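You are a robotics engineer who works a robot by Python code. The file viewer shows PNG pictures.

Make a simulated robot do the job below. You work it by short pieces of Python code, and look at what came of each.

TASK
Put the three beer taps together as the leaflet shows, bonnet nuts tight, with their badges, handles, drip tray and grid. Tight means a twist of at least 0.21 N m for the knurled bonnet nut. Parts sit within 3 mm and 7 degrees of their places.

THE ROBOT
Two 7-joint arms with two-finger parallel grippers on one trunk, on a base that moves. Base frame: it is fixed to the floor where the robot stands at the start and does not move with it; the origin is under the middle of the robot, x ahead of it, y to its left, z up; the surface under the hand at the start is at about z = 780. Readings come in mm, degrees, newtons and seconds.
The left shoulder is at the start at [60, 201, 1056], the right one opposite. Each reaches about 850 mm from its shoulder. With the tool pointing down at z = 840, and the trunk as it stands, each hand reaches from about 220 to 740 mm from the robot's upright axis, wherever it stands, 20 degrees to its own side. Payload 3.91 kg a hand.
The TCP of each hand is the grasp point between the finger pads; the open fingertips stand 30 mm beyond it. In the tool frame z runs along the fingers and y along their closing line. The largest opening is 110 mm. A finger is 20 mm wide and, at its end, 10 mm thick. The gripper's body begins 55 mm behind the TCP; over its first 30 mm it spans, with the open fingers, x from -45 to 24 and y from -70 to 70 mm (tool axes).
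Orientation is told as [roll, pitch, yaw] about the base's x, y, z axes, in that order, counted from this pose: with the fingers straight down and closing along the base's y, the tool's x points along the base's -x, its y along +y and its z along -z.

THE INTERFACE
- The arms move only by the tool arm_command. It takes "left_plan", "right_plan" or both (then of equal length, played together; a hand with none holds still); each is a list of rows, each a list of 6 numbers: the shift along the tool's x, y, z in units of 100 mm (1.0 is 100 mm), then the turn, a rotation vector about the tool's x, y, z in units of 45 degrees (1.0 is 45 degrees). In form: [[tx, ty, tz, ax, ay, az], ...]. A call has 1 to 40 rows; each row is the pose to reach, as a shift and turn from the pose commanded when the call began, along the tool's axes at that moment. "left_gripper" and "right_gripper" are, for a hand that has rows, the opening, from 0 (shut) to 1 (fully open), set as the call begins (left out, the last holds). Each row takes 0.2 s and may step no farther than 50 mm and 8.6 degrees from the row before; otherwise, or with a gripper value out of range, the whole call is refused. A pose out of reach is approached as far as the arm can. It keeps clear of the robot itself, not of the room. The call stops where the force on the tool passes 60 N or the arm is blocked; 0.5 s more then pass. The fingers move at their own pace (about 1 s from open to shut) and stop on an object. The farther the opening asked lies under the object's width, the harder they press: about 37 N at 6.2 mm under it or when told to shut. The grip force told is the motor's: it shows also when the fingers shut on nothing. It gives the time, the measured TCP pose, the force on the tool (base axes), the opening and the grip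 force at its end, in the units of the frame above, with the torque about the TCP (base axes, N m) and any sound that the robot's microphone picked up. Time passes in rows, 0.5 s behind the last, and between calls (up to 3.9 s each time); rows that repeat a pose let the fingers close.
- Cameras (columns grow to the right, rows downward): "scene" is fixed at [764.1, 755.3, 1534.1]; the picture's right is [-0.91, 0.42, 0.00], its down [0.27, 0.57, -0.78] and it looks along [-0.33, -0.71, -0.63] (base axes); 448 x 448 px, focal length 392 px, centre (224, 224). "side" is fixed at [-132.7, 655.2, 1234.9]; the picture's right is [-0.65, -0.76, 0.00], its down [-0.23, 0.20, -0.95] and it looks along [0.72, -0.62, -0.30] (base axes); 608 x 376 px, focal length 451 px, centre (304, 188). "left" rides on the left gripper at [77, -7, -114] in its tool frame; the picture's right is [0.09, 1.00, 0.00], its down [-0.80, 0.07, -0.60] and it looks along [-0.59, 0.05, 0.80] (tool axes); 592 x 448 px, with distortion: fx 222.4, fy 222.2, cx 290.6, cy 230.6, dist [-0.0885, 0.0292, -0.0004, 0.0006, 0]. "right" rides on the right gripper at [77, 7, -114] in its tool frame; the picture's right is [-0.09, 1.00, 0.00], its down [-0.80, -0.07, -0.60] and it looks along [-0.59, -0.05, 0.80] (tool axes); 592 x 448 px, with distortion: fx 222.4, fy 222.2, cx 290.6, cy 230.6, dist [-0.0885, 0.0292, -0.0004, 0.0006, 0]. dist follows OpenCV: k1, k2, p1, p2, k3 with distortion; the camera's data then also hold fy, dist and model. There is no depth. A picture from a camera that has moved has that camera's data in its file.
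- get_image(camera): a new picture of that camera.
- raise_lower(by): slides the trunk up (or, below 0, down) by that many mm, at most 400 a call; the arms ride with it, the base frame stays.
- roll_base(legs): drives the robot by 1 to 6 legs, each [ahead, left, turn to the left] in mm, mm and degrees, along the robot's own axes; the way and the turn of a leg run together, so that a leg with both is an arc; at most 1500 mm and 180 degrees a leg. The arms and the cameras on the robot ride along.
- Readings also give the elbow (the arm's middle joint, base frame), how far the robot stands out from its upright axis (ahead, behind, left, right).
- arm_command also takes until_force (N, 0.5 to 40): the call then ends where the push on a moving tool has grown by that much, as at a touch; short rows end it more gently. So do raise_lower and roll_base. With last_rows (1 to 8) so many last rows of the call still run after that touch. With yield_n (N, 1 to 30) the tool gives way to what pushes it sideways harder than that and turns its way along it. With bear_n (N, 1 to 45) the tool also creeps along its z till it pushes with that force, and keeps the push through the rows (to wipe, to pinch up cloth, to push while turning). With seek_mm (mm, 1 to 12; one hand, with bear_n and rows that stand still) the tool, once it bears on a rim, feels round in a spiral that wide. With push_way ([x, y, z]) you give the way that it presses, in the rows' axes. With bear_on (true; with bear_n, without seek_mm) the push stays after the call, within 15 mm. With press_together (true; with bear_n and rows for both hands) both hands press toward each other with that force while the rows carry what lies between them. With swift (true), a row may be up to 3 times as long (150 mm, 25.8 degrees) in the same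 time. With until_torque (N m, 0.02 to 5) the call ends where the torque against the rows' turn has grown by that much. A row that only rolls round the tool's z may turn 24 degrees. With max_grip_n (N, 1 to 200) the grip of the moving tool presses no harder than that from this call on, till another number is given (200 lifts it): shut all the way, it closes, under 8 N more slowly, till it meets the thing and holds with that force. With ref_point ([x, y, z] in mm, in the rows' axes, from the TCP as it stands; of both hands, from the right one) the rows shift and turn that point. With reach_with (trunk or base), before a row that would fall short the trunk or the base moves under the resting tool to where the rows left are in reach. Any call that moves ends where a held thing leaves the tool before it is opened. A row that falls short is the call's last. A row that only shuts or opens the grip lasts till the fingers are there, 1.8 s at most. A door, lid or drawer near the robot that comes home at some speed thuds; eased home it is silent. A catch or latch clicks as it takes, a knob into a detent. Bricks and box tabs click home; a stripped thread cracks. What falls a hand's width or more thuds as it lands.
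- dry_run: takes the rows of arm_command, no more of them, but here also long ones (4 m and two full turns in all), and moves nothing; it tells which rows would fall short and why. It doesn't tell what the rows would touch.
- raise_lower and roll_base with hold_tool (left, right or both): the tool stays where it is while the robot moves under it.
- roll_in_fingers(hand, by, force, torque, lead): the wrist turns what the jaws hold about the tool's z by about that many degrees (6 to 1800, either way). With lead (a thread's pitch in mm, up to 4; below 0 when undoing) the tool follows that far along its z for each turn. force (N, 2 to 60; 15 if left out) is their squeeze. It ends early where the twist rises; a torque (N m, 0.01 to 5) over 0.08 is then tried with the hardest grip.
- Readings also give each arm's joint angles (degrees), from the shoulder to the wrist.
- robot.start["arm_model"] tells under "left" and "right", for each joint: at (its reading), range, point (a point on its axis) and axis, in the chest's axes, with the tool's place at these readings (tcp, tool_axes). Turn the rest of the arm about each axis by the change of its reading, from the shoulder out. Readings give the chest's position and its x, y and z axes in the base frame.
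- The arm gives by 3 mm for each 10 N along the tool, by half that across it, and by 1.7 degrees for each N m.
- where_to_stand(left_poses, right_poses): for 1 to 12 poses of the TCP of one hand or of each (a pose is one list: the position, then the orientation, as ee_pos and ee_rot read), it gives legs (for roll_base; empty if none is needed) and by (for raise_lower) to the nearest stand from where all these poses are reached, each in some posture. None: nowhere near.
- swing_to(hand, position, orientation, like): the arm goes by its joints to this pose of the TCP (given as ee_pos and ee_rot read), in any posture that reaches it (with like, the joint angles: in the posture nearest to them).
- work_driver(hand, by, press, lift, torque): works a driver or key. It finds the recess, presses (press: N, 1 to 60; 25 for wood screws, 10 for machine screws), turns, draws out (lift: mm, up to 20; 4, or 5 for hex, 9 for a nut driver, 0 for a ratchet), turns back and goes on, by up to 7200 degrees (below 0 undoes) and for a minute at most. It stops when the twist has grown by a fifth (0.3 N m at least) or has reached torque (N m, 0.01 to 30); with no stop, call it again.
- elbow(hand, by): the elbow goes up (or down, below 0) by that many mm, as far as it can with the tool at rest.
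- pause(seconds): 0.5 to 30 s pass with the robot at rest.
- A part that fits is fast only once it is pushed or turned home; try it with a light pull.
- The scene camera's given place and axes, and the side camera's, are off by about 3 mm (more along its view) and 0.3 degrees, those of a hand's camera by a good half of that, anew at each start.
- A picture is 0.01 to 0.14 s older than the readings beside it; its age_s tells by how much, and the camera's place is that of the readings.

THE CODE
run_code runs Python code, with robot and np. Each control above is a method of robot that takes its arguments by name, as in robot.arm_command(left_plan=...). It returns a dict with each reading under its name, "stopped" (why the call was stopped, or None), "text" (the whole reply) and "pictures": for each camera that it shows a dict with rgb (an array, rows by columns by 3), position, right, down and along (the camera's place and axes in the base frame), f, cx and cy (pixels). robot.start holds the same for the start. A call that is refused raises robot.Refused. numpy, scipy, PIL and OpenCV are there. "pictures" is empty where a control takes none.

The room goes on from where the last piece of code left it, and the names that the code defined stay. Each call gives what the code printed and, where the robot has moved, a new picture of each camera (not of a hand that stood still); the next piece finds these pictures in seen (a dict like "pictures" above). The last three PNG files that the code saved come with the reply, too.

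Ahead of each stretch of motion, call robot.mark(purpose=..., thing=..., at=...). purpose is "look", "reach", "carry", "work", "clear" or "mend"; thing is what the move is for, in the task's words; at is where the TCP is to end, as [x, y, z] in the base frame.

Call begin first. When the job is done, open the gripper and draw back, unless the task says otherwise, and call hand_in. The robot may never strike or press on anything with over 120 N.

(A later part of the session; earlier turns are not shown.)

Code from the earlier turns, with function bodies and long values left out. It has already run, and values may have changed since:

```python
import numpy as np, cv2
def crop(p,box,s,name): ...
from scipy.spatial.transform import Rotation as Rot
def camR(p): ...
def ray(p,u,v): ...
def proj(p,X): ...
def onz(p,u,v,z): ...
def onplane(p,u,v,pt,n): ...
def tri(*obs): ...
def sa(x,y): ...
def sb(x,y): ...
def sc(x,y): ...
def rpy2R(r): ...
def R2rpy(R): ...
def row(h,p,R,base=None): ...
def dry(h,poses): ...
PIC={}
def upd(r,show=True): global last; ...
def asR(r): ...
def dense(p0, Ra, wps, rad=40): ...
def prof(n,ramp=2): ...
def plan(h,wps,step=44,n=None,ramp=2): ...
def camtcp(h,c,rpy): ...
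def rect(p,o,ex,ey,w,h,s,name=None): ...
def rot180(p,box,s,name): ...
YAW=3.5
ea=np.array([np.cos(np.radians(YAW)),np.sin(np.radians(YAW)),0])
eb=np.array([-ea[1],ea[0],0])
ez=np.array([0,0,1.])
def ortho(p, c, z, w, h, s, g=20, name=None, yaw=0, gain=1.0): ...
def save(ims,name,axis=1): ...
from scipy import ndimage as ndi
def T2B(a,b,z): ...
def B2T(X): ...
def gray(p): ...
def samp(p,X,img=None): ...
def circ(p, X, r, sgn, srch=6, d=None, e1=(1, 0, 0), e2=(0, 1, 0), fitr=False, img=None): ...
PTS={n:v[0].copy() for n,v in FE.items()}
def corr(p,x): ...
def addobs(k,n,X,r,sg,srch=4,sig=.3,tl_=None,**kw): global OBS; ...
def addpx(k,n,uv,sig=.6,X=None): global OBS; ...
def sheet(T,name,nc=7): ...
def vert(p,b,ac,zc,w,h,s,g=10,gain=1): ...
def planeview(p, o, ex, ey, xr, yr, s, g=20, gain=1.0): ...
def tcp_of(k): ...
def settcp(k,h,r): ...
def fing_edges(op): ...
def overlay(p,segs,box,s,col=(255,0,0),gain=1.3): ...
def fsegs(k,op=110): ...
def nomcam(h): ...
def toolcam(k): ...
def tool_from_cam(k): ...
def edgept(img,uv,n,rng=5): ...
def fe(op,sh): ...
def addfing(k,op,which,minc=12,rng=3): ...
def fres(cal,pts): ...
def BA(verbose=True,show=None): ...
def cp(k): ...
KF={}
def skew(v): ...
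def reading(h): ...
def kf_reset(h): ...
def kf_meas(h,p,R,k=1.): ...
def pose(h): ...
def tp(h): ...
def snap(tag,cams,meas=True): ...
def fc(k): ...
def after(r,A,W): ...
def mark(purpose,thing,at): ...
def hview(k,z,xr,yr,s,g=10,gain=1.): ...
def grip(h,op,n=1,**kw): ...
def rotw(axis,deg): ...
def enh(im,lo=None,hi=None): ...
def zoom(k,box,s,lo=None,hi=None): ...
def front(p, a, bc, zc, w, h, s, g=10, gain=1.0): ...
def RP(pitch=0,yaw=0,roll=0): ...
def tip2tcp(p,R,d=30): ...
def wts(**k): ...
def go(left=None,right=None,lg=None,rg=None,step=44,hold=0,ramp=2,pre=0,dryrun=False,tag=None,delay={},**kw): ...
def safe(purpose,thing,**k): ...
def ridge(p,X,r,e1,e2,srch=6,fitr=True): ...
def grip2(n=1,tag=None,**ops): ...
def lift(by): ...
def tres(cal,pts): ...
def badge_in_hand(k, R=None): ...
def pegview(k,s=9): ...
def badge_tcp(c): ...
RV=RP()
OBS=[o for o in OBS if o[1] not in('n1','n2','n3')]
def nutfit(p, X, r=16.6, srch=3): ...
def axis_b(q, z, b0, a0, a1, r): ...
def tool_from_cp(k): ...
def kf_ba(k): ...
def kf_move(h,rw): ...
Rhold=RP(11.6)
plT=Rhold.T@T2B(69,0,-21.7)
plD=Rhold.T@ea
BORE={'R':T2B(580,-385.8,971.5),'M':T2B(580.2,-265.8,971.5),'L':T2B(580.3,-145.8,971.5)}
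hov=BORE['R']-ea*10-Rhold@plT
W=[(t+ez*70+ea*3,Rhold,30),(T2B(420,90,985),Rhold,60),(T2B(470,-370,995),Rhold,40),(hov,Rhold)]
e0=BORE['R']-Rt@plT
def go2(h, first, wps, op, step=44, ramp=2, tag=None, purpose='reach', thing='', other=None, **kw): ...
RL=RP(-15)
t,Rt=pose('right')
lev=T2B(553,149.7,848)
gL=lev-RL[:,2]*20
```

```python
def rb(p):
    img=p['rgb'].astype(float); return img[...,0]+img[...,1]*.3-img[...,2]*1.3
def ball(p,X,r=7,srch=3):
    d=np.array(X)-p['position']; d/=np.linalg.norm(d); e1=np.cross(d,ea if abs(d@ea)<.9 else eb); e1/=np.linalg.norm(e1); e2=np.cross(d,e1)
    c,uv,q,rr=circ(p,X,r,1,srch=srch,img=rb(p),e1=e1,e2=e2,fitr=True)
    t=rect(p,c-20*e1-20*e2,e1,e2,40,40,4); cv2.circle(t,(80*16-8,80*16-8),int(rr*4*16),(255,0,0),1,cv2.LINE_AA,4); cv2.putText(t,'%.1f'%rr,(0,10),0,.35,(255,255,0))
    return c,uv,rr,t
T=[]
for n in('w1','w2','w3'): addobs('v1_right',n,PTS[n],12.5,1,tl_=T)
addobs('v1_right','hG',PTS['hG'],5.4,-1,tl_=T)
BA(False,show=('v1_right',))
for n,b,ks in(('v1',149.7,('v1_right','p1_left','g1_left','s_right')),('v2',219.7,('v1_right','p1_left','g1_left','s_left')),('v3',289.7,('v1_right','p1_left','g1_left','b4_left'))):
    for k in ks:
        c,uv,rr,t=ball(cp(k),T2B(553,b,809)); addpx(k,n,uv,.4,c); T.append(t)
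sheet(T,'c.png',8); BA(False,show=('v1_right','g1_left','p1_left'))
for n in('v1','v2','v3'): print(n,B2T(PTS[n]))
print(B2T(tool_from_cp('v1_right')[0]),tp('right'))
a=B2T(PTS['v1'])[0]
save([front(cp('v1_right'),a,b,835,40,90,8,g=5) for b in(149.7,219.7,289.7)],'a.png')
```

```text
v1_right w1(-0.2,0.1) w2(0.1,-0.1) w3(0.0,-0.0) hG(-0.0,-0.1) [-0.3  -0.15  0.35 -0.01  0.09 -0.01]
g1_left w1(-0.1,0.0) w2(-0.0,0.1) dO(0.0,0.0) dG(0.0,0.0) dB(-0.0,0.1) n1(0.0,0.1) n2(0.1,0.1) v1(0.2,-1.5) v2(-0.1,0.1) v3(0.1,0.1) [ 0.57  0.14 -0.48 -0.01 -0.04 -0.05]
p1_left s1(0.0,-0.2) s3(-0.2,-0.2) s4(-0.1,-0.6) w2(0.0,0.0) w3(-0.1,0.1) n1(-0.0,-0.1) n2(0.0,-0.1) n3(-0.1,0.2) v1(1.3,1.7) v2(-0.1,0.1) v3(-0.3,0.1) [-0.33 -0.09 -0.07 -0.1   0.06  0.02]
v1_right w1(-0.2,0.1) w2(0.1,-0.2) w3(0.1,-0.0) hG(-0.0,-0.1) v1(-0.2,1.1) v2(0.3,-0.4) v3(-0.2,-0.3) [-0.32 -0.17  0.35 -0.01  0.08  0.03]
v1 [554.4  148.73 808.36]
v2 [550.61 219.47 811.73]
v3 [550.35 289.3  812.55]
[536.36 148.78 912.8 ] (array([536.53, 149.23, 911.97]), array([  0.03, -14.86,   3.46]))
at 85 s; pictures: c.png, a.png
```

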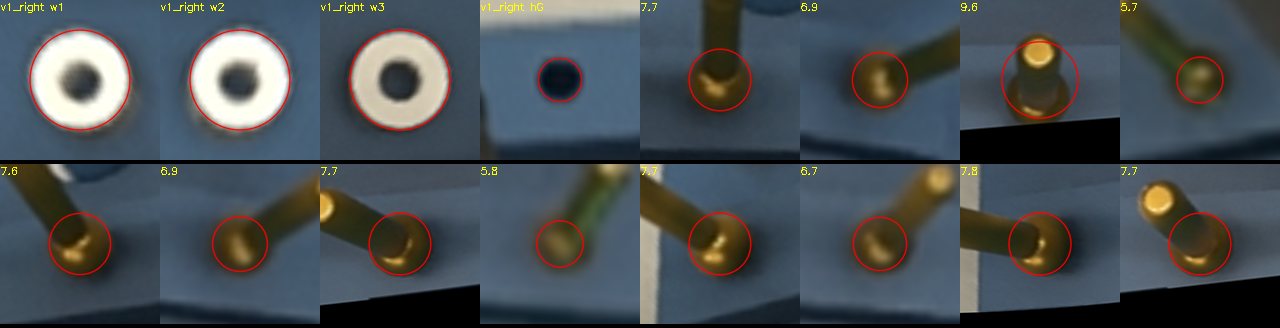

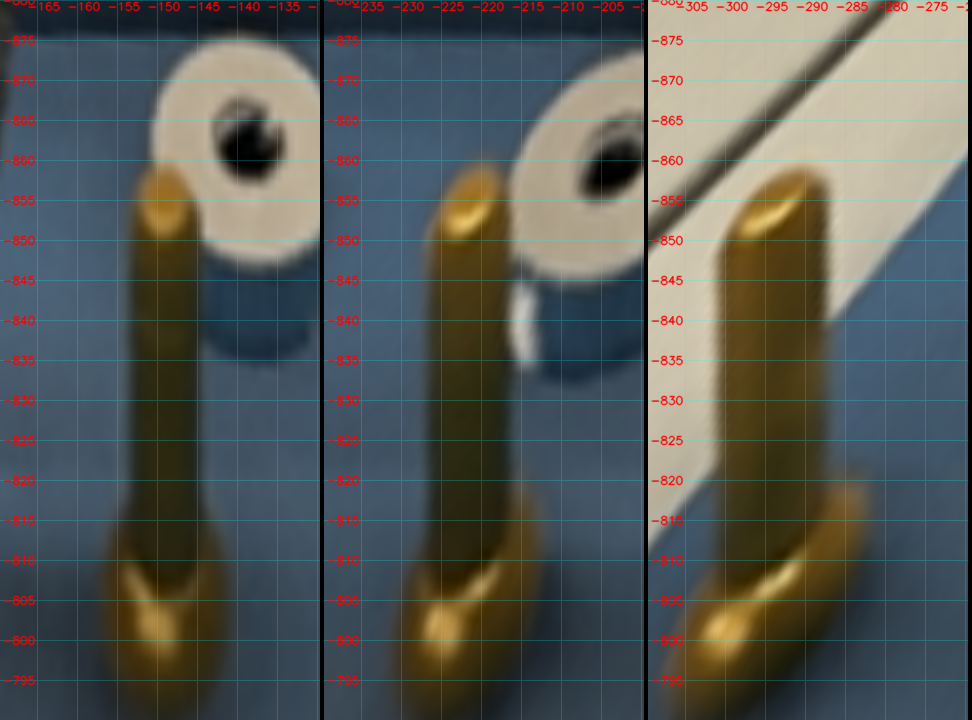

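```python
OBS=[o for o in OBS if (o[0],o[1])!=('g1_left','v1')]
BA(False,show=('v1_right',)); print(B2T(PTS['v1']))
kf_ba('v1_right')
v=B2T(PTS['v1']); gL=T2B(550.5,v[1],851)-RL[:,2]*18
safe('reach','lever of the right tap',right=[(gL,RL)],step=20)
grip2(right=0,tag='v2')
for n in('w2','w3'): addobs('v2_right',n,PTS[n],12.5,1)
BA(False,show=('v2_right',)); print(B2T(tool_from_cp('v2_right')[0]),R2rpy(tool_from_cp('v2_right')[1]),tp('right'))
def levview(k,R,s=9,g=5):
    return planeview(toolcam(k),[0,0,18],-R.T@eb,-R.T@ez,(-20,20),(-20,80),s,g=g,gain=1.3)
save(levview('v2_right',RL),'a.png')
```

```text
v1_right w1(-0.2,0.2) w2(0.1,0.0) w3(0.0,0.1) hG(-0.0,0.0) v1(0.1,-0.3) v2(0.2,-0.3) v3(-0.2,-0.2) [-0.28 -0.33  0.35 -0.01  0.09  0.02]
[550.74 149.2  811.76]
ba innov [-0.24 -0.44  0.71 -0.15  0.13 -0.01] (array([536.3 , 148.87, 912.57]), array([ -0.03, -14.79,   3.47]))
4 rows: every row is in reach
t=86.6 stop=None
  right [536.3, 183.8, 867.3] [-0.1, -14.7, 3.4] F [0.6, 0.3, -0.2] T [-0.01, -0.01, 0.02] open 35.5 0.1 q [-44.0, 84.2, 16.3, 64.8, -55.8, 51.1, 84.4]
  | right joints allow a turn about the tool's z of: [140.0, -260.0]
   innov [ 0.59  1.56 -1.09 -0.11  0.29 -0.13]
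   est right [545.97 149.53 868.14] [ -0.01 -14.96   3.49]
t=87.5 stop=None
  right [535.9, 184.1, 865.8] [0.0, -15.3, 3.4] F [0.7, 0.2, 0.5] T [0.01, -0.01, -0.01] open 7.7 37.3 q [-44.4, 84.0, 15.7, 65.6, -56.2, 50.4, 85.4]
  | right joints allow a turn about the tool's z of: [140.0, -260.0]
v2_right w2(-0.1,0.2) w3(-0.1,0.0) [-0.74  0.77 -0.09  0.1   0.1   0.06]
[544.82 149.72 866.82] [ -0.1  -15.4    3.54] (array([545.69, 149.75, 867.76]), array([ -0. , -15. ,   3.5]))
at 88 s; pictures: scene, right, side, a.png
```

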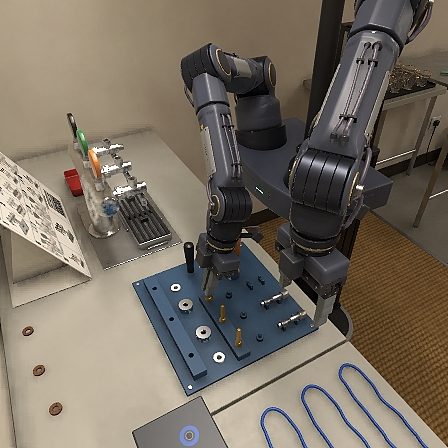

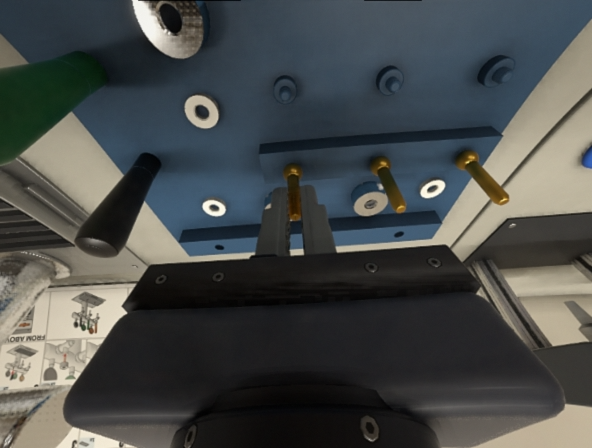

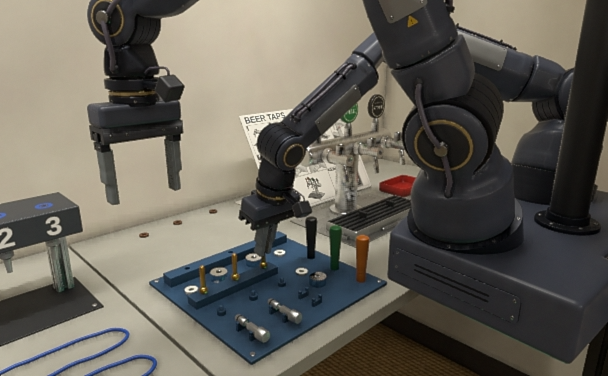

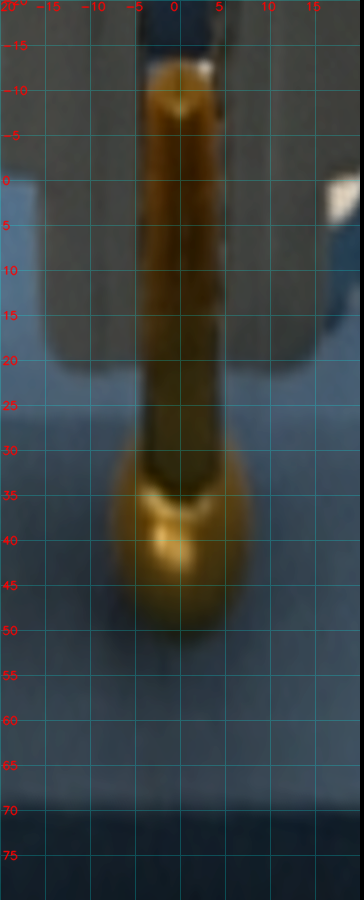

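```python
RLh=RP(-15.3); balT=RLh.T@T2B(5.6,0,-54.6)
NECK={s:PTS['k'+s].copy() for s in 'LMR'}
t,Rt=pose('right'); hov=NECK['R']+ez*32-RLh@balT
W=[(t+ez*70,RLh,25),(T2B(545,80,1020),RLh,60),(T2B(560,-350,1100),RLh,40),(hov,RLh)]
safe('carry','lever of the right tap',right=W,step=40,ramp=3,tag='v3')
snap('v3',['scene','side'])
save([levview('v3_right',RL),ortho(fc('v3_right'),(612,-385.8),1001.6,50,70,12,g=5,yaw=YAW,gain=1.3),zoom('v3_scene',(85,105,125,165),12)],'a.png')
```

```text
20 rows: every row is in reach
t=92.7 stop=None
  right [628.3, -346.7, 1086.9] [0.1, -15.3, 3.4] F [-0.3, 0.8, 0.0] T [0.04, 0.03, 0.02] open 7.6 37.1 q [17.7, 21.0, 18.7, 98.8, -33.4, 49.3, 12.5]
  | right joints allow a turn about the tool's z of: [230.0, -200.0]
   innov [ 0.91  1.32 -1.28  0.1   0.01 -0.07]
   est right [ 605.54 -385.16 1087.49] [  0.04 -15.29   3.49]
at 93 s; pictures: scene, right, side, a.png
```

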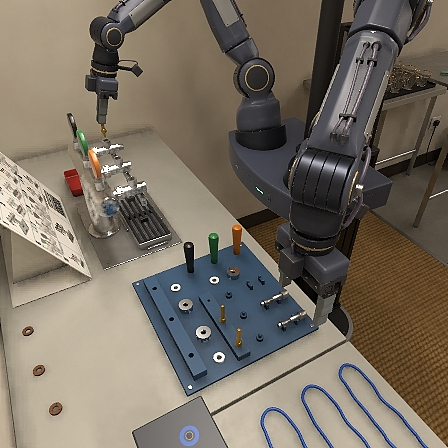

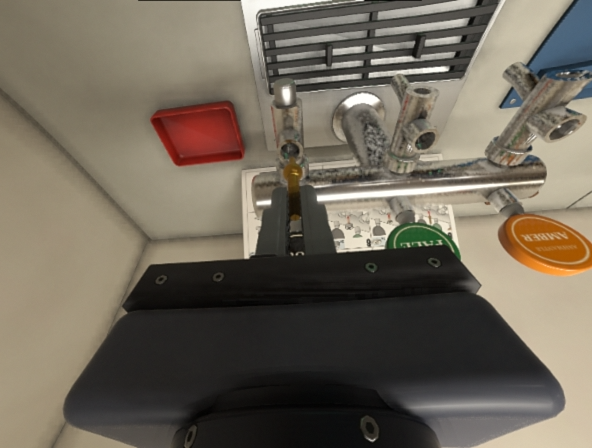

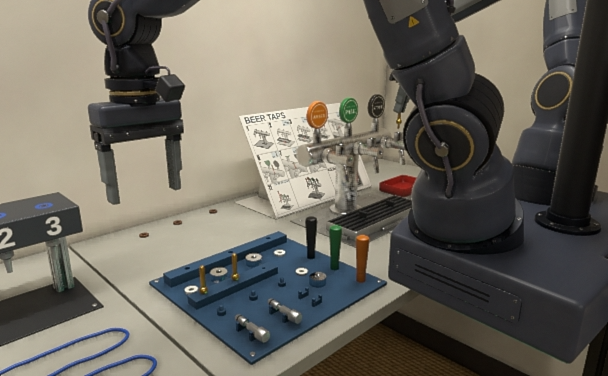

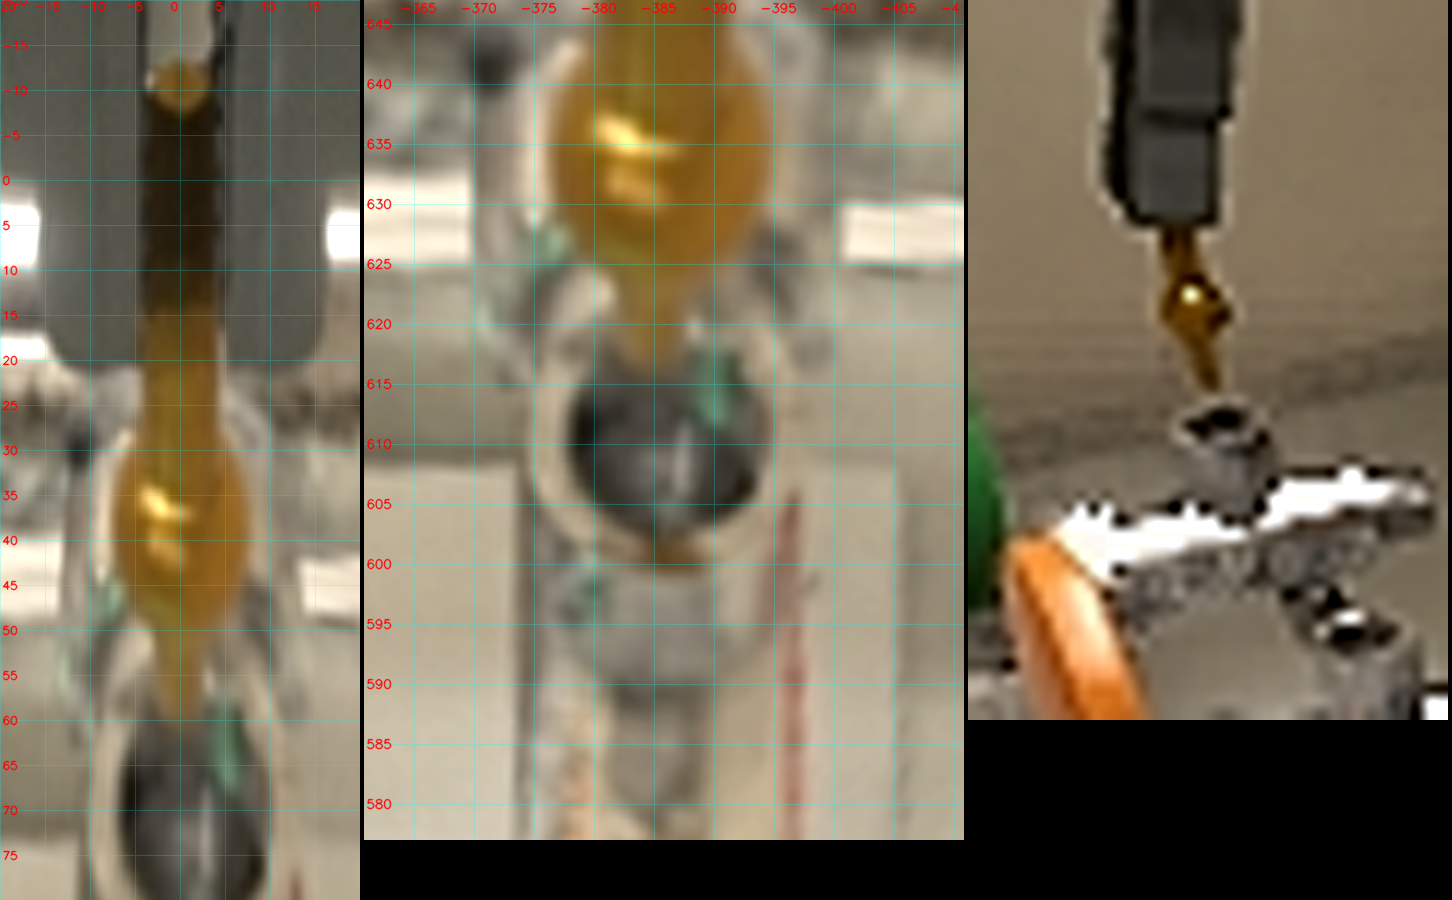

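```python
def neckfit(k,s):
    q=fc(k); c=circ(q,NECK[s],8.2,-1,srch=2.5)[0]; return c
c=neckfit('v3_right','R'); print(B2T(c))
t,Rt=pose('right'); e0=T2B(610.6,-386.0,1001.6)-Rt@balT
mark('carry','lever of the right tap',e0-ez*5)
go(right=[(e0+ez*24,Rt,2),(e0-ez*12,Rt)],step=5,ramp=2,until_force=7,tag='v4')
t,Rt=reading('right'); print('ball',B2T(t+Rt@balT))
snap('v4',['scene','side'])
save([levview('v4_right',RL),ortho(fc('v4_right'),(600,-385.8),1001.6,50,80,11,g=5,yaw=YAW,gain=1.3),zoom('v4_scene',(85,105,125,165),12)],'a.png')
```

```text
[ 610.24 -386.09 1001.58]
t=95.3 stop=stopped in row 11 (right hand): the force on the tool changed by as much as was asked; the commanded pose now lies on the row's line, as far along as the tool got
  right [627.5, -348.4, 1049.6] [0.1, -15.1, 3.4] F [-2.2, -1.1, 0.1] T [-0.03, 0.12, -0.03] open 7.6 36.6 q [19.3, 24.6, 18.6, 101.1, -37.4, 44.3, 15.4]
  | right joints allow a turn about the tool's z of: [230.0, -200.0] | stopped in row 11 (right hand): the force on the tool changed by as much as was asked; the commanded pose now lies on the row's line, as far along as the tool got
   est right [ 605.06 -386.06 1049.6 ] [  0.1 -15.1   3.4]
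ball [ 610.47 -385.97  994.98]
at 95 s; pictures: scene, right, side, a.png
```

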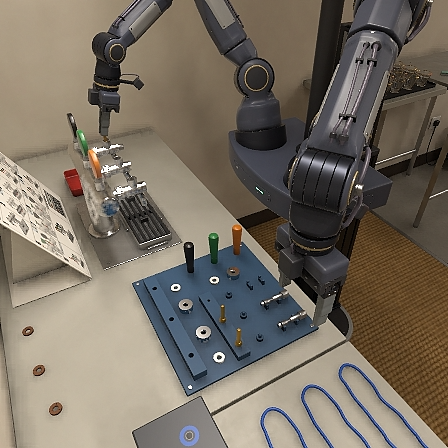

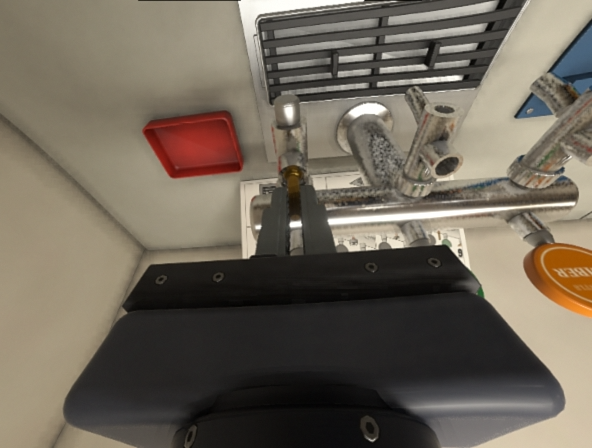

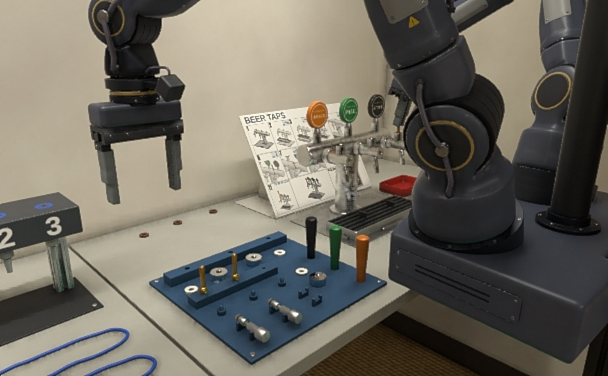

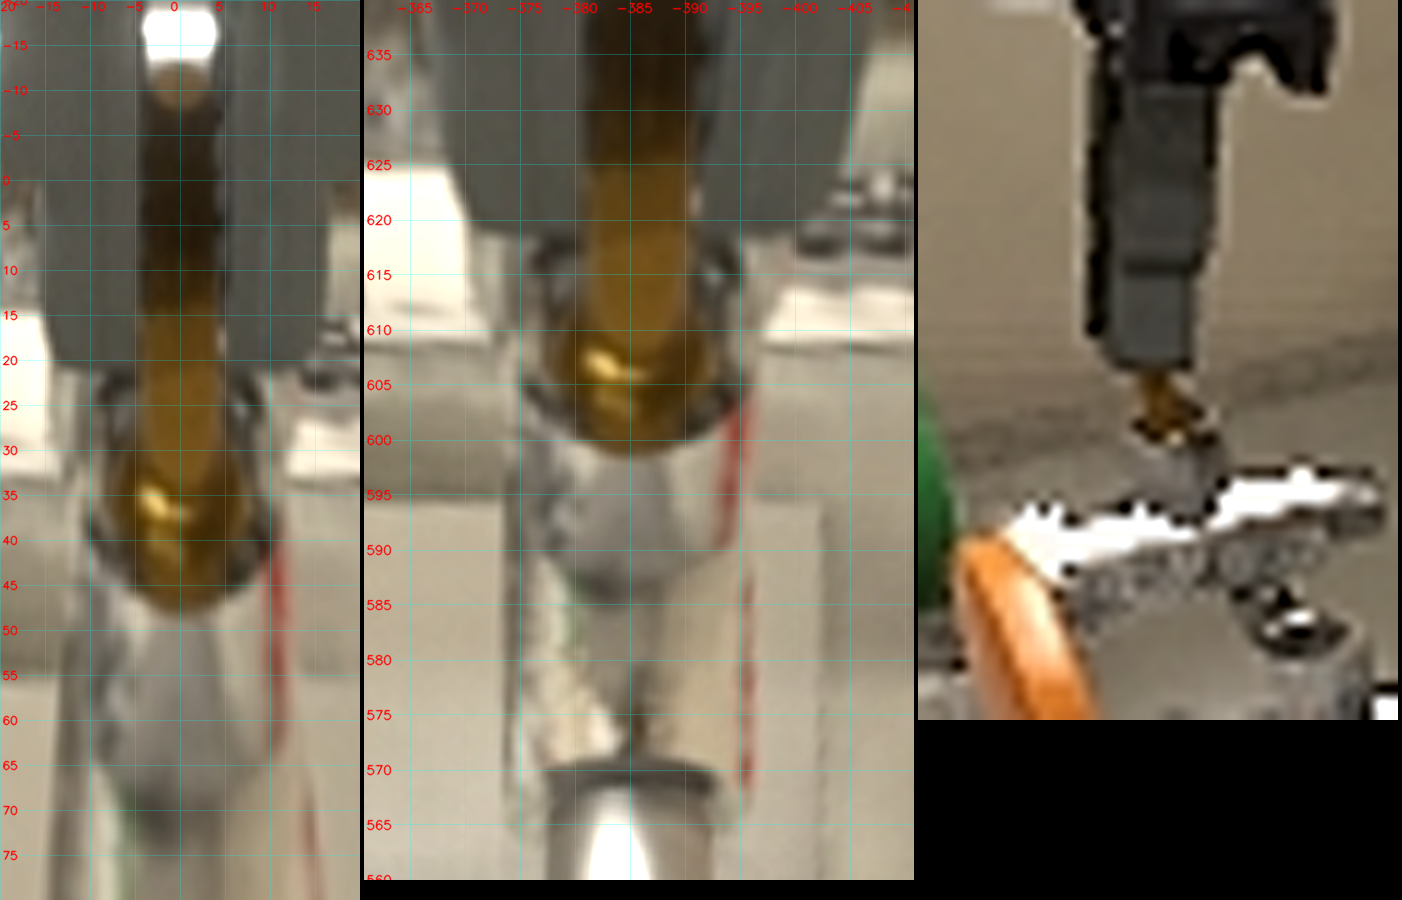

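```python
kf_meas('right',*tool_from_cam('v4_right'))
t,Rt=pose('right'); w=PTS['w2']
gW=np.array([w[0],w[1],819.3])
go2('right',[(t,Rt)]*2,[(t-ea*35+ez*22,Rt,20),(T2B(570,-80,1075),RP(-5),90),(T2B(598,60,950),RV,40),(gW+ez*45,RV)],42,tag='w1',thing='washer of the right tap')
snap('w1',['scene','side'])
T=[]
addobs('w1_right','w2',PTS['w2'],12.3,1,tl_=T)
p=cp('w1_right'); c,uv,q,rr=nutfit(p,PTS['n2']); addpx('w1_right','n2',uv,.4)
c,uv,q,rr=nutfit(p,PTS['n1']); print(q,rr)
BA(False,show=('w1_right',)); print(B2T(tool_from_cp('w1_right')[0]),tp('right'),B2T(PTS['w2']))
save([ortho(fc('w1_right'),(600,63),793.4,60,60,8,g=5,yaw=YAW),zoom('w1_scene',(85,105,125,165),10),zoom('w1_side',(375,105,415,165),10)],'a.png')
```

```text
19 rows every row is in reach
t=100.7 stop=None
  right [592.8, 102.5, 865.0] [0.1, -0.2, 3.7] F [0.7, 0.0, 0.2] T [-0.02, 0.0, -0.05] open 42.4 0.0 q [-29.1, 82.1, 18.7, 61.8, -43.2, 57.3, 60.6]
  | right joints allow a turn about the tool's z of: [150.0, -240.0]
   innov [-2.14  2.61  0.7   0.11 -0.19  0.2 ]
   est right [598.56  64.83 864.98] [ 0.09 -0.06  3.63]
14.197881861023484 16.659550370317955
w1_right w2(0.1,0.1) n2(-0.1,-0.0) [ 0.08  0.18  0.13  0.03 -0.01 -0.  ]
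[596.79  65.42 865.4 ] (array([597.74,  65.01, 865.14]), array([ 0.1, -0.1,  3.7])) [599.87  63.36 793.43]
at 101 s; pictures: scene, right, side, a.png
```

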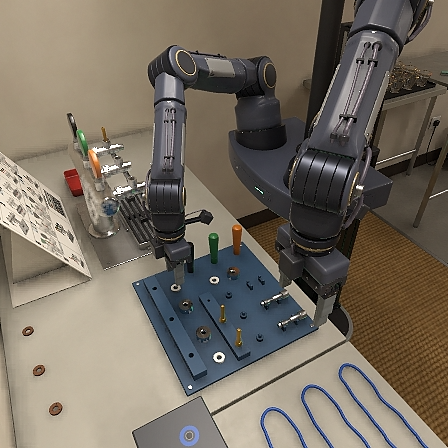

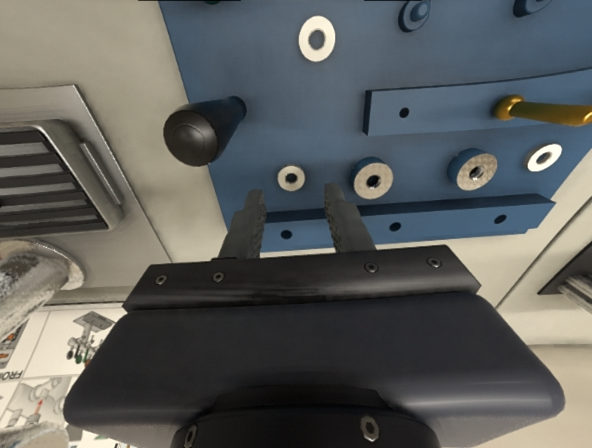

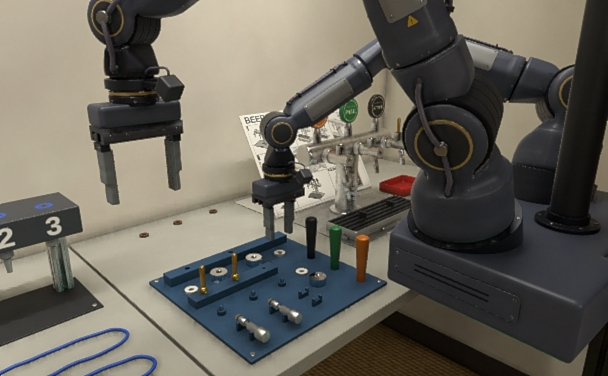

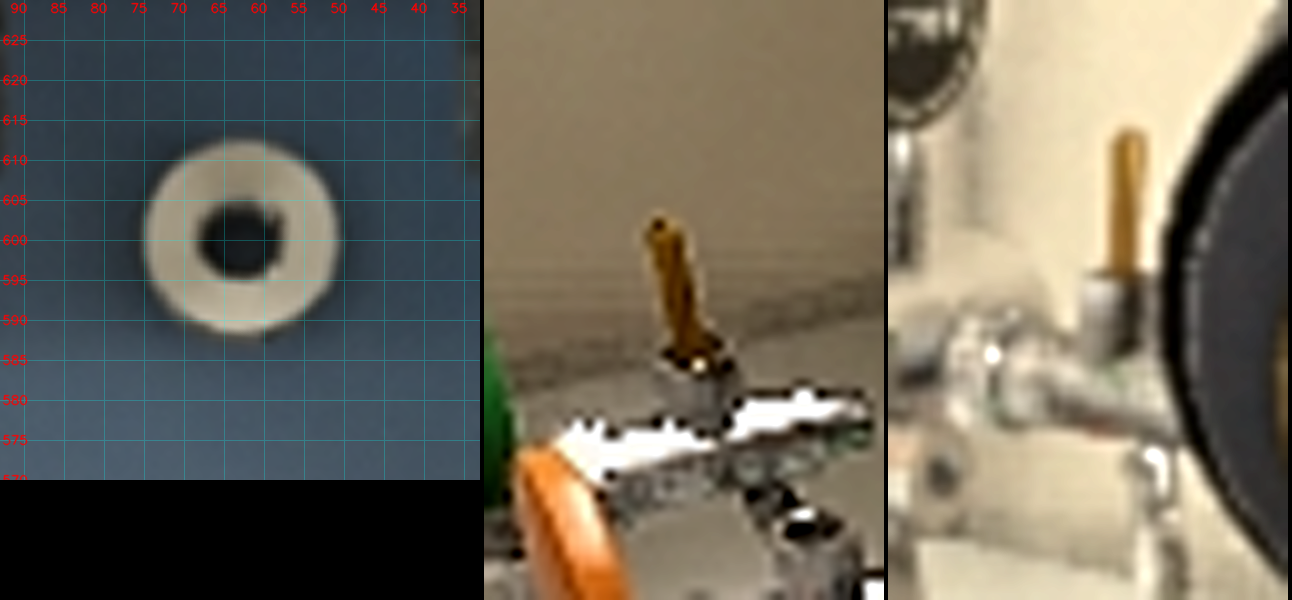

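```python
kf_ba('w1_right')
w=PTS['w2']; gW=np.array([w[0],w[1],819.4])
safe('reach','washer of the right tap',right=[(gW+ez*8,RV,3),(gW,RV)],step=14,ramp=3,tag='w2')
T=[]
addobs('w2_right','w2',PTS['w2'],12.3,1,tl_=T)
p=cp('w2_right'); c,uv,q,rr=nutfit(p,PTS['n2']); addpx('w2_right','n2',uv,.4)
addobs('w2_right','w3',PTS['w3'],12.3,1,tl_=T)
BA(False,show=('w2_right',)); print(B2T(tool_from_cp('w2_right')[0]),tp('right'),B2T(PTS['w2']))
snap('w2',['side'])
save([ortho(cp('w2_right'),(600,63),793.4,70,60,8,g=5,yaw=YAW),zoom('w2_side',(255,235,305,285),10)],'a.png')
```

```text
ba innov [-0.96  0.35  0.26  0.03 -0.19  0.09] (array([596.93,  65.36, 865.36]), array([ 0.11, -0.2 ,  3.74]))
6 rows: every row is in reach
t=102.2 stop=None
  right [595.2, 96.8, 817.4] [-0.2, 0.0, 3.4] F [-1.6, -0.7, 2.4] T [0.03, 0.05, 0.02] open 42.3 0.1 q [-28.1, 87.5, 16.9, 58.9, -43.7, 54.3, 59.8]
  | right joints allow a turn about the tool's z of: [150.0, -240.0]
   innov [ 0.32 -3.06 -2.   -0.2  -0.01 -0.1 ]
   est right [599.9   62.65 818.95] [-0.04  0.    3.49]
w2_right w2(-0.2,0.1) n2(0.4,-0.2) w3(-0.0,0.1) [-0.13  1.37  0.64  0.15  0.    0.03]
[600.98  60.28 818.28] (array([599.77,  62.27, 818.74]), array([-0.05,  0.01,  3.49])) [599.62  63.41 793.57]
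at 102 s; pictures: scene, right, side, a.png
```

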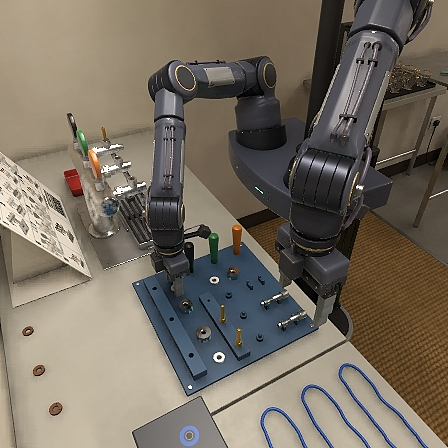

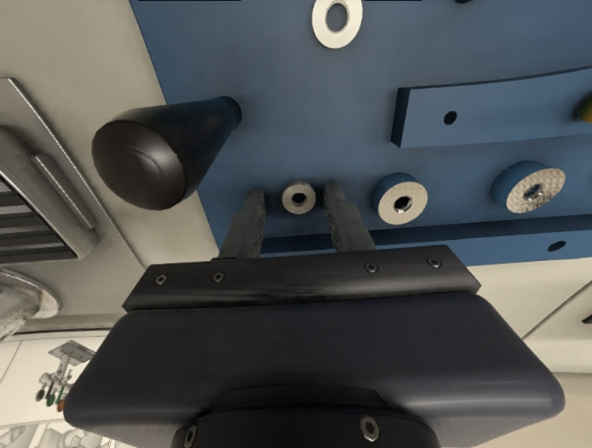

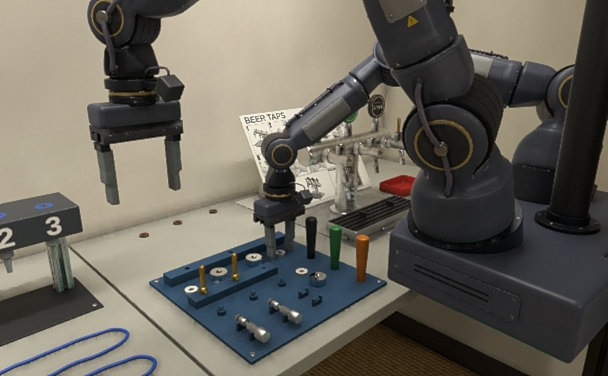

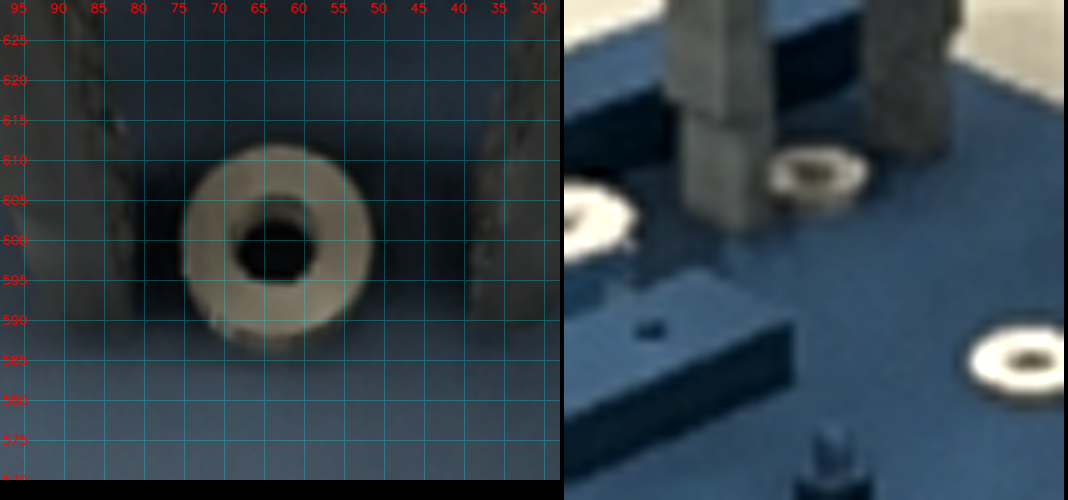

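```python
t,Rt=pose('right')
go(right=[(t+ez*1.0+eb*2.3-ea*.5,Rt)],rg=0,hold=3,ramp=0,tag='w3')
def ring_in_hand(k,r,zt,srch=4,img=None):
    q=toolcam(k); c,uv,sc,rr=circ(q,[0,0,zt],r,1,srch=srch,e1=np.array([1.,0,0]),e2=np.array([0,1.,0]),fitr=True,img=img); return c,rr,sc
print(ring_in_hand('w3_right',12,25.5))
def topview(k,zt,s=12,w=22): return planeview(toolcam(k),[0,0,zt],[0,-1,0],[1,0,0],(-w,w),(-w,w+8),s,5,1.5)
save(topview('w3_right',25.5),'a.png')
```

```text
t=103.2 stop=None
  right [597.2, 99.8, 819.0] [-0.2, 0.1, 3.4] F [0.6, -0.1, -0.7] T [0.0, -0.01, 0.01] open 20.6 36.9 q [-28.3, 87.8, 17.0, 58.2, -43.5, 54.8, 59.5]
  | right joints allow a turn about the tool's z of: [150.0, -240.0]
   innov [ 2.99 -1.23 -0.74 -0.15  0.08 -0.08]
   est right [599.73  64.34 819.62] [-0.07  0.02  3.47]
(array([ 1.24,  0.14, 25.5 ]), np.float64(11.788906520003007), np.float64(7.798891727365697))
at 103 s; pictures: scene, right, side, a.png
```

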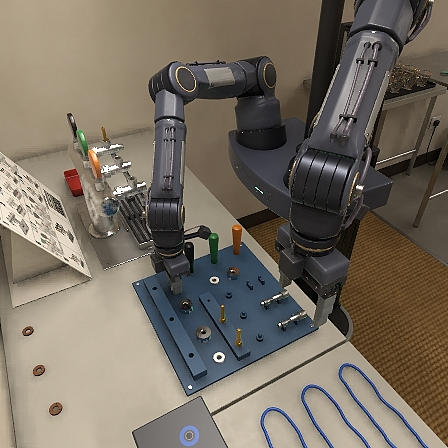

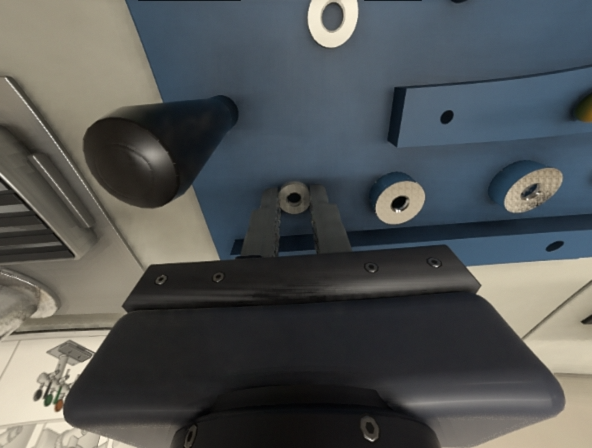

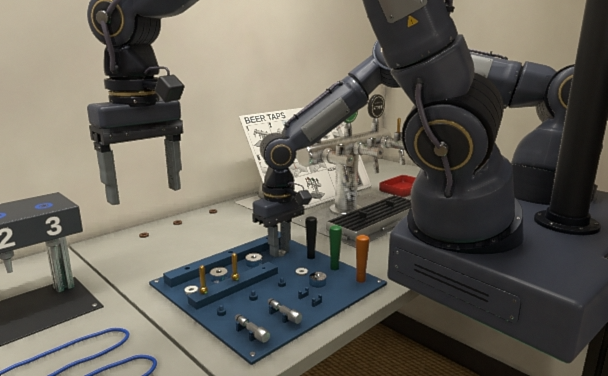

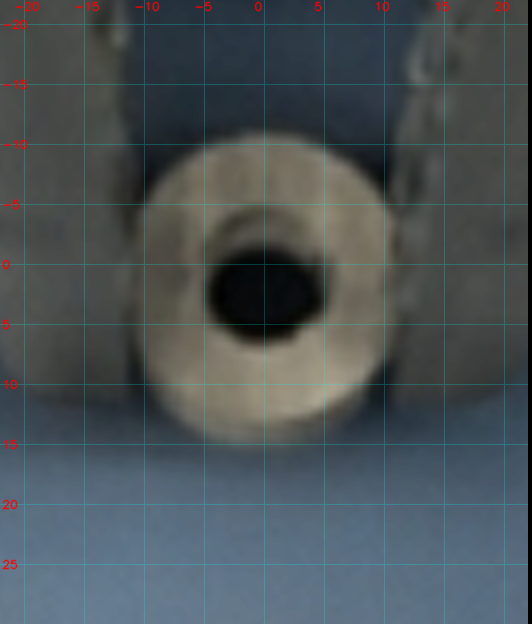

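```python
t,Rt=pose('right'); hov=NECK['R']*[1,1,0]+ez*1108+ea*1.1
W=[(t+ez*90,RV,40),(T2B(585,0,1090),RV,80),(T2B(600,-340,1118),RV,30),(hov,RV)]
safe('carry','washer of the right tap',right=W,step=42,ramp=3,tag='w4')
print(ring_in_hand('w4_right',12,25.5))
save([topview('w4_right',25.5),ortho(fc('w4_right'),(610,-385.8),1044,44,52,12,g=5,yaw=YAW,gain=1.3),ortho(fc('w4_right'),(610,-385.8),1001.6,44,52,12,g=5,yaw=YAW,gain=1.3)],'a.png')
```

```text
19 rows: every row is in reach
t=107.5 stop=None
  right [633.7, -350.5, 1107.2] [-0.1, 0.2, 3.6] F [-0.4, -0.2, -0.4] T [-0.03, -0.01, -0.02] open 20.6 36.8 q [16.0, 29.0, 21.5, 82.5, -31.7, 74.1, 9.9]
  | right joints allow a turn about the tool's z of: [220.0, -200.0]
   innov [-0.38 -2.89 -0.8  -0.11  0.19  0.1 ]
   est right [ 611.43 -386.98 1107.48] [0.01 0.05 3.52]
(array([ 2.85,  2.33, 25.5 ]), np.float64(12.09105772761631), np.float64(3.5563842733329074))
at 107 s; pictures: scene, right, side, a.png
```

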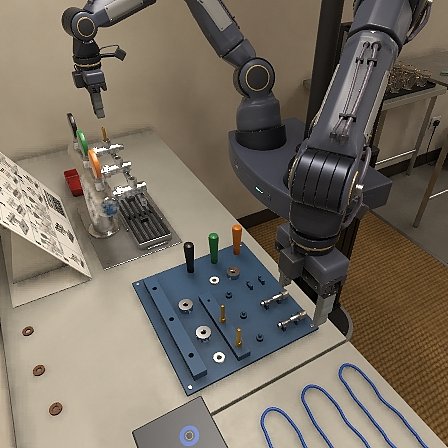

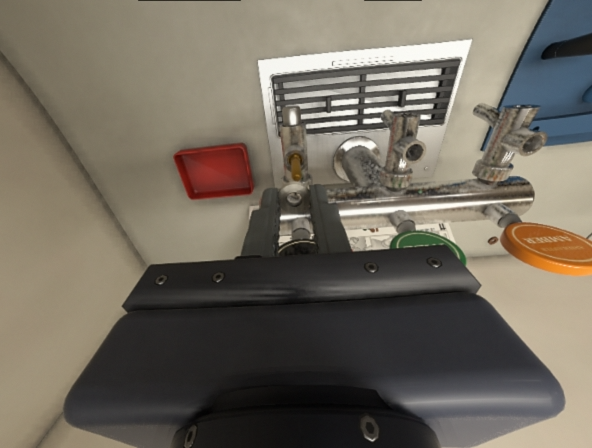

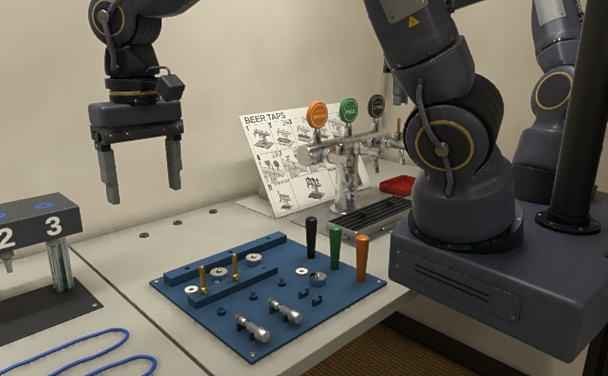

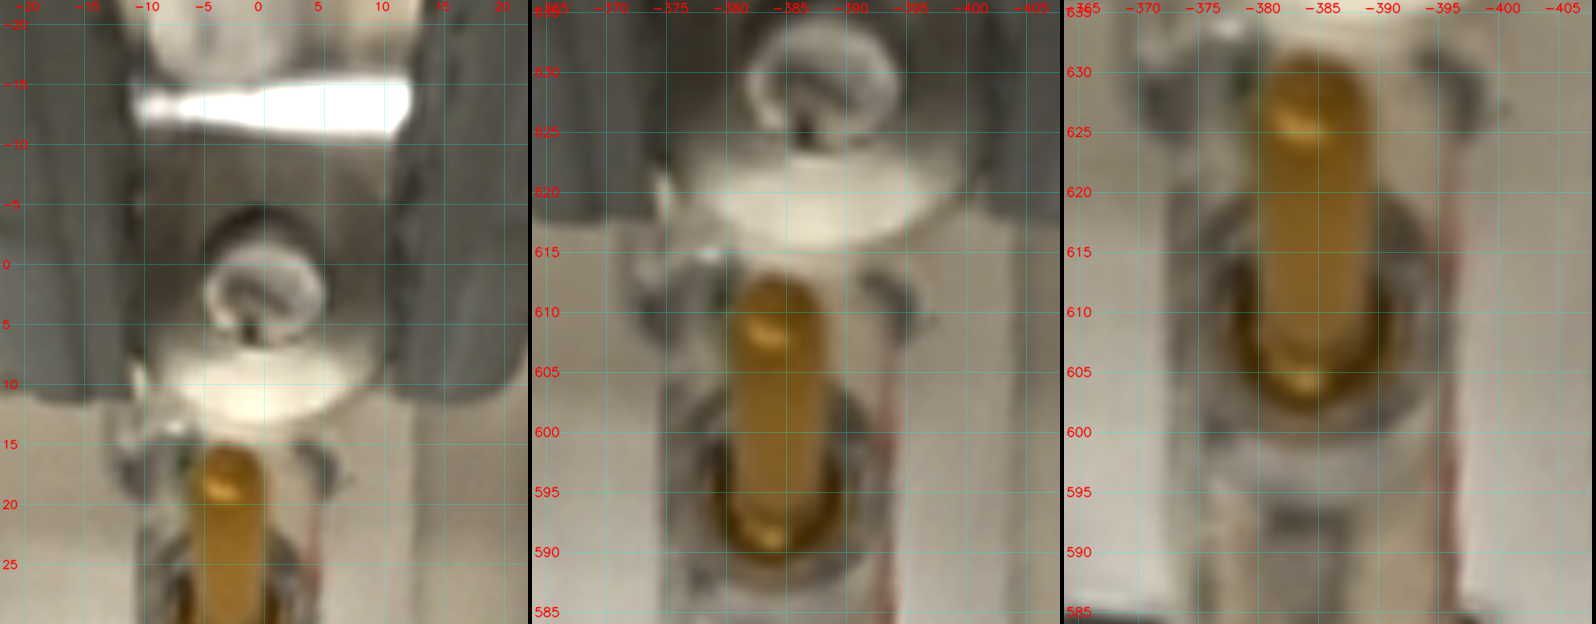

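```python
def fresh(tag,h):
    r=robot.get_image(camera=h); upd(r,show=[h]); k=tag+'_'+h; PIC[k]=r['pictures'][h]; PIC[k]['tcp']=pose(h); return k
k=fresh('w4b','right'); print(B2T(tool_from_cam('w4_right')[0]),B2T(tool_from_cam(k)[0]),tp('right'))
def levtop(k,z=1044,X=None):
    # top face of the lever: fit the rod's two sides and its far rim
    q=fc(k); img=rb(q); X=B2T(X)
    bs=np.arange(X[1]-10,X[1]+10,.1); v=np.mean([samp(q,np.array([T2B(a,b,z) for b in bs]),img) for a in np.linspace(X[0]-6,X[0]-2,5)],0)
    g=ndi.gaussian_filter1d(v,4,order=1); b0,b1=bs[np.argmax(g)],bs[np.argmin(g)]; bc=(b0+b1)/2
    As=np.arange(X[0]-3,X[0]+10,.1); v=np.mean([samp(q,np.array([T2B(a,b,z) for a in As]),img) for b in(bc-.7,bc,bc+.7)],0); g=ndi.gaussian_filter1d(v,4,order=1)
    return As[np.argmin(g)],bc,b1-b0
for k in('w4_right','w4b_right'): print(levtop(k,X=T2B(610,-384.5,0)),B2T(neckfit(k,'R')),B2T(neckfit(k,'M')),B2T(neckfit(k,'L')))
```

```text
t=-1.0 stop=None
  | taken
[ 611.52 -387.04 1108.12] [ 611.52 -387.04 1108.12] (array([ 611.47, -386.98, 1107.71]), array([-0.02,  0.07,  3.52]))
(np.float64(612.5000000000011), np.float64(-384.4499999999977), np.float64(7.700000000001751)) [ 609.3  -383.82 1001.58] [ 610.12 -264.34 1001.56] [ 610.13 -144.07 1001.58]
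(np.float64(612.6000000000012), np.float64(-384.3499999999977), np.float64(7.500000000001705)) [ 609.32 -383.82 1001.58] [ 610.12 -264.3  1001.56] [ 610.13 -144.11 1001.58]
at 107 s; pictures: none, as the robot has not moved
```

```python
t,Rt=pose('right')
tg=t+T2B(-0.8,1.8,0); tg[2]=1079
mark('carry','washer of the right tap',tg)
go(right=[(tg,Rt)],step=10,ramp=2,tag='w5')
k='w5_right'; print([B2T(neckfit(k,s)-NECK[s]) for s in 'ML'],tp('right'))
t,Rt=pose('right')
save([topview(k,25.5),ortho(fc(k),(610,-385.8),1044,44,52,12,g=5,yaw=YAW,gain=1.3),ortho(fc(k),(610,-385.8),1001.6,44,52,12,g=5,yaw=YAW,gain=1.3)],'a.png')
```

```text
t=108.9 stop=None
  right [635.6, -347.7, 1077.5] [-0.1, 0.1, 3.5] F [-0.1, -0.2, -0.7] T [0.02, 0.04, 0.01] open 20.6 36.5 q [17.8, 31.2, 22.7, 85.2, -33.9, 70.1, 11.8]
  | right joints allow a turn about the tool's z of: [230.0, -200.0]
   innov [ 2.56 -0.52 -1.5  -0.08  0.02 -0.02]
   est right [ 611.33 -385.36 1078.61] [-0.03  0.08  3.52]
[array([-0.84,  1.31,  0.  ]), array([-0.92,  1.69,  0.  ])] (array([ 611.3 , -385.24, 1078.52]), array([-0.04,  0.07,  3.54]))
at 109 s; pictures: scene, right, side, a.png
```

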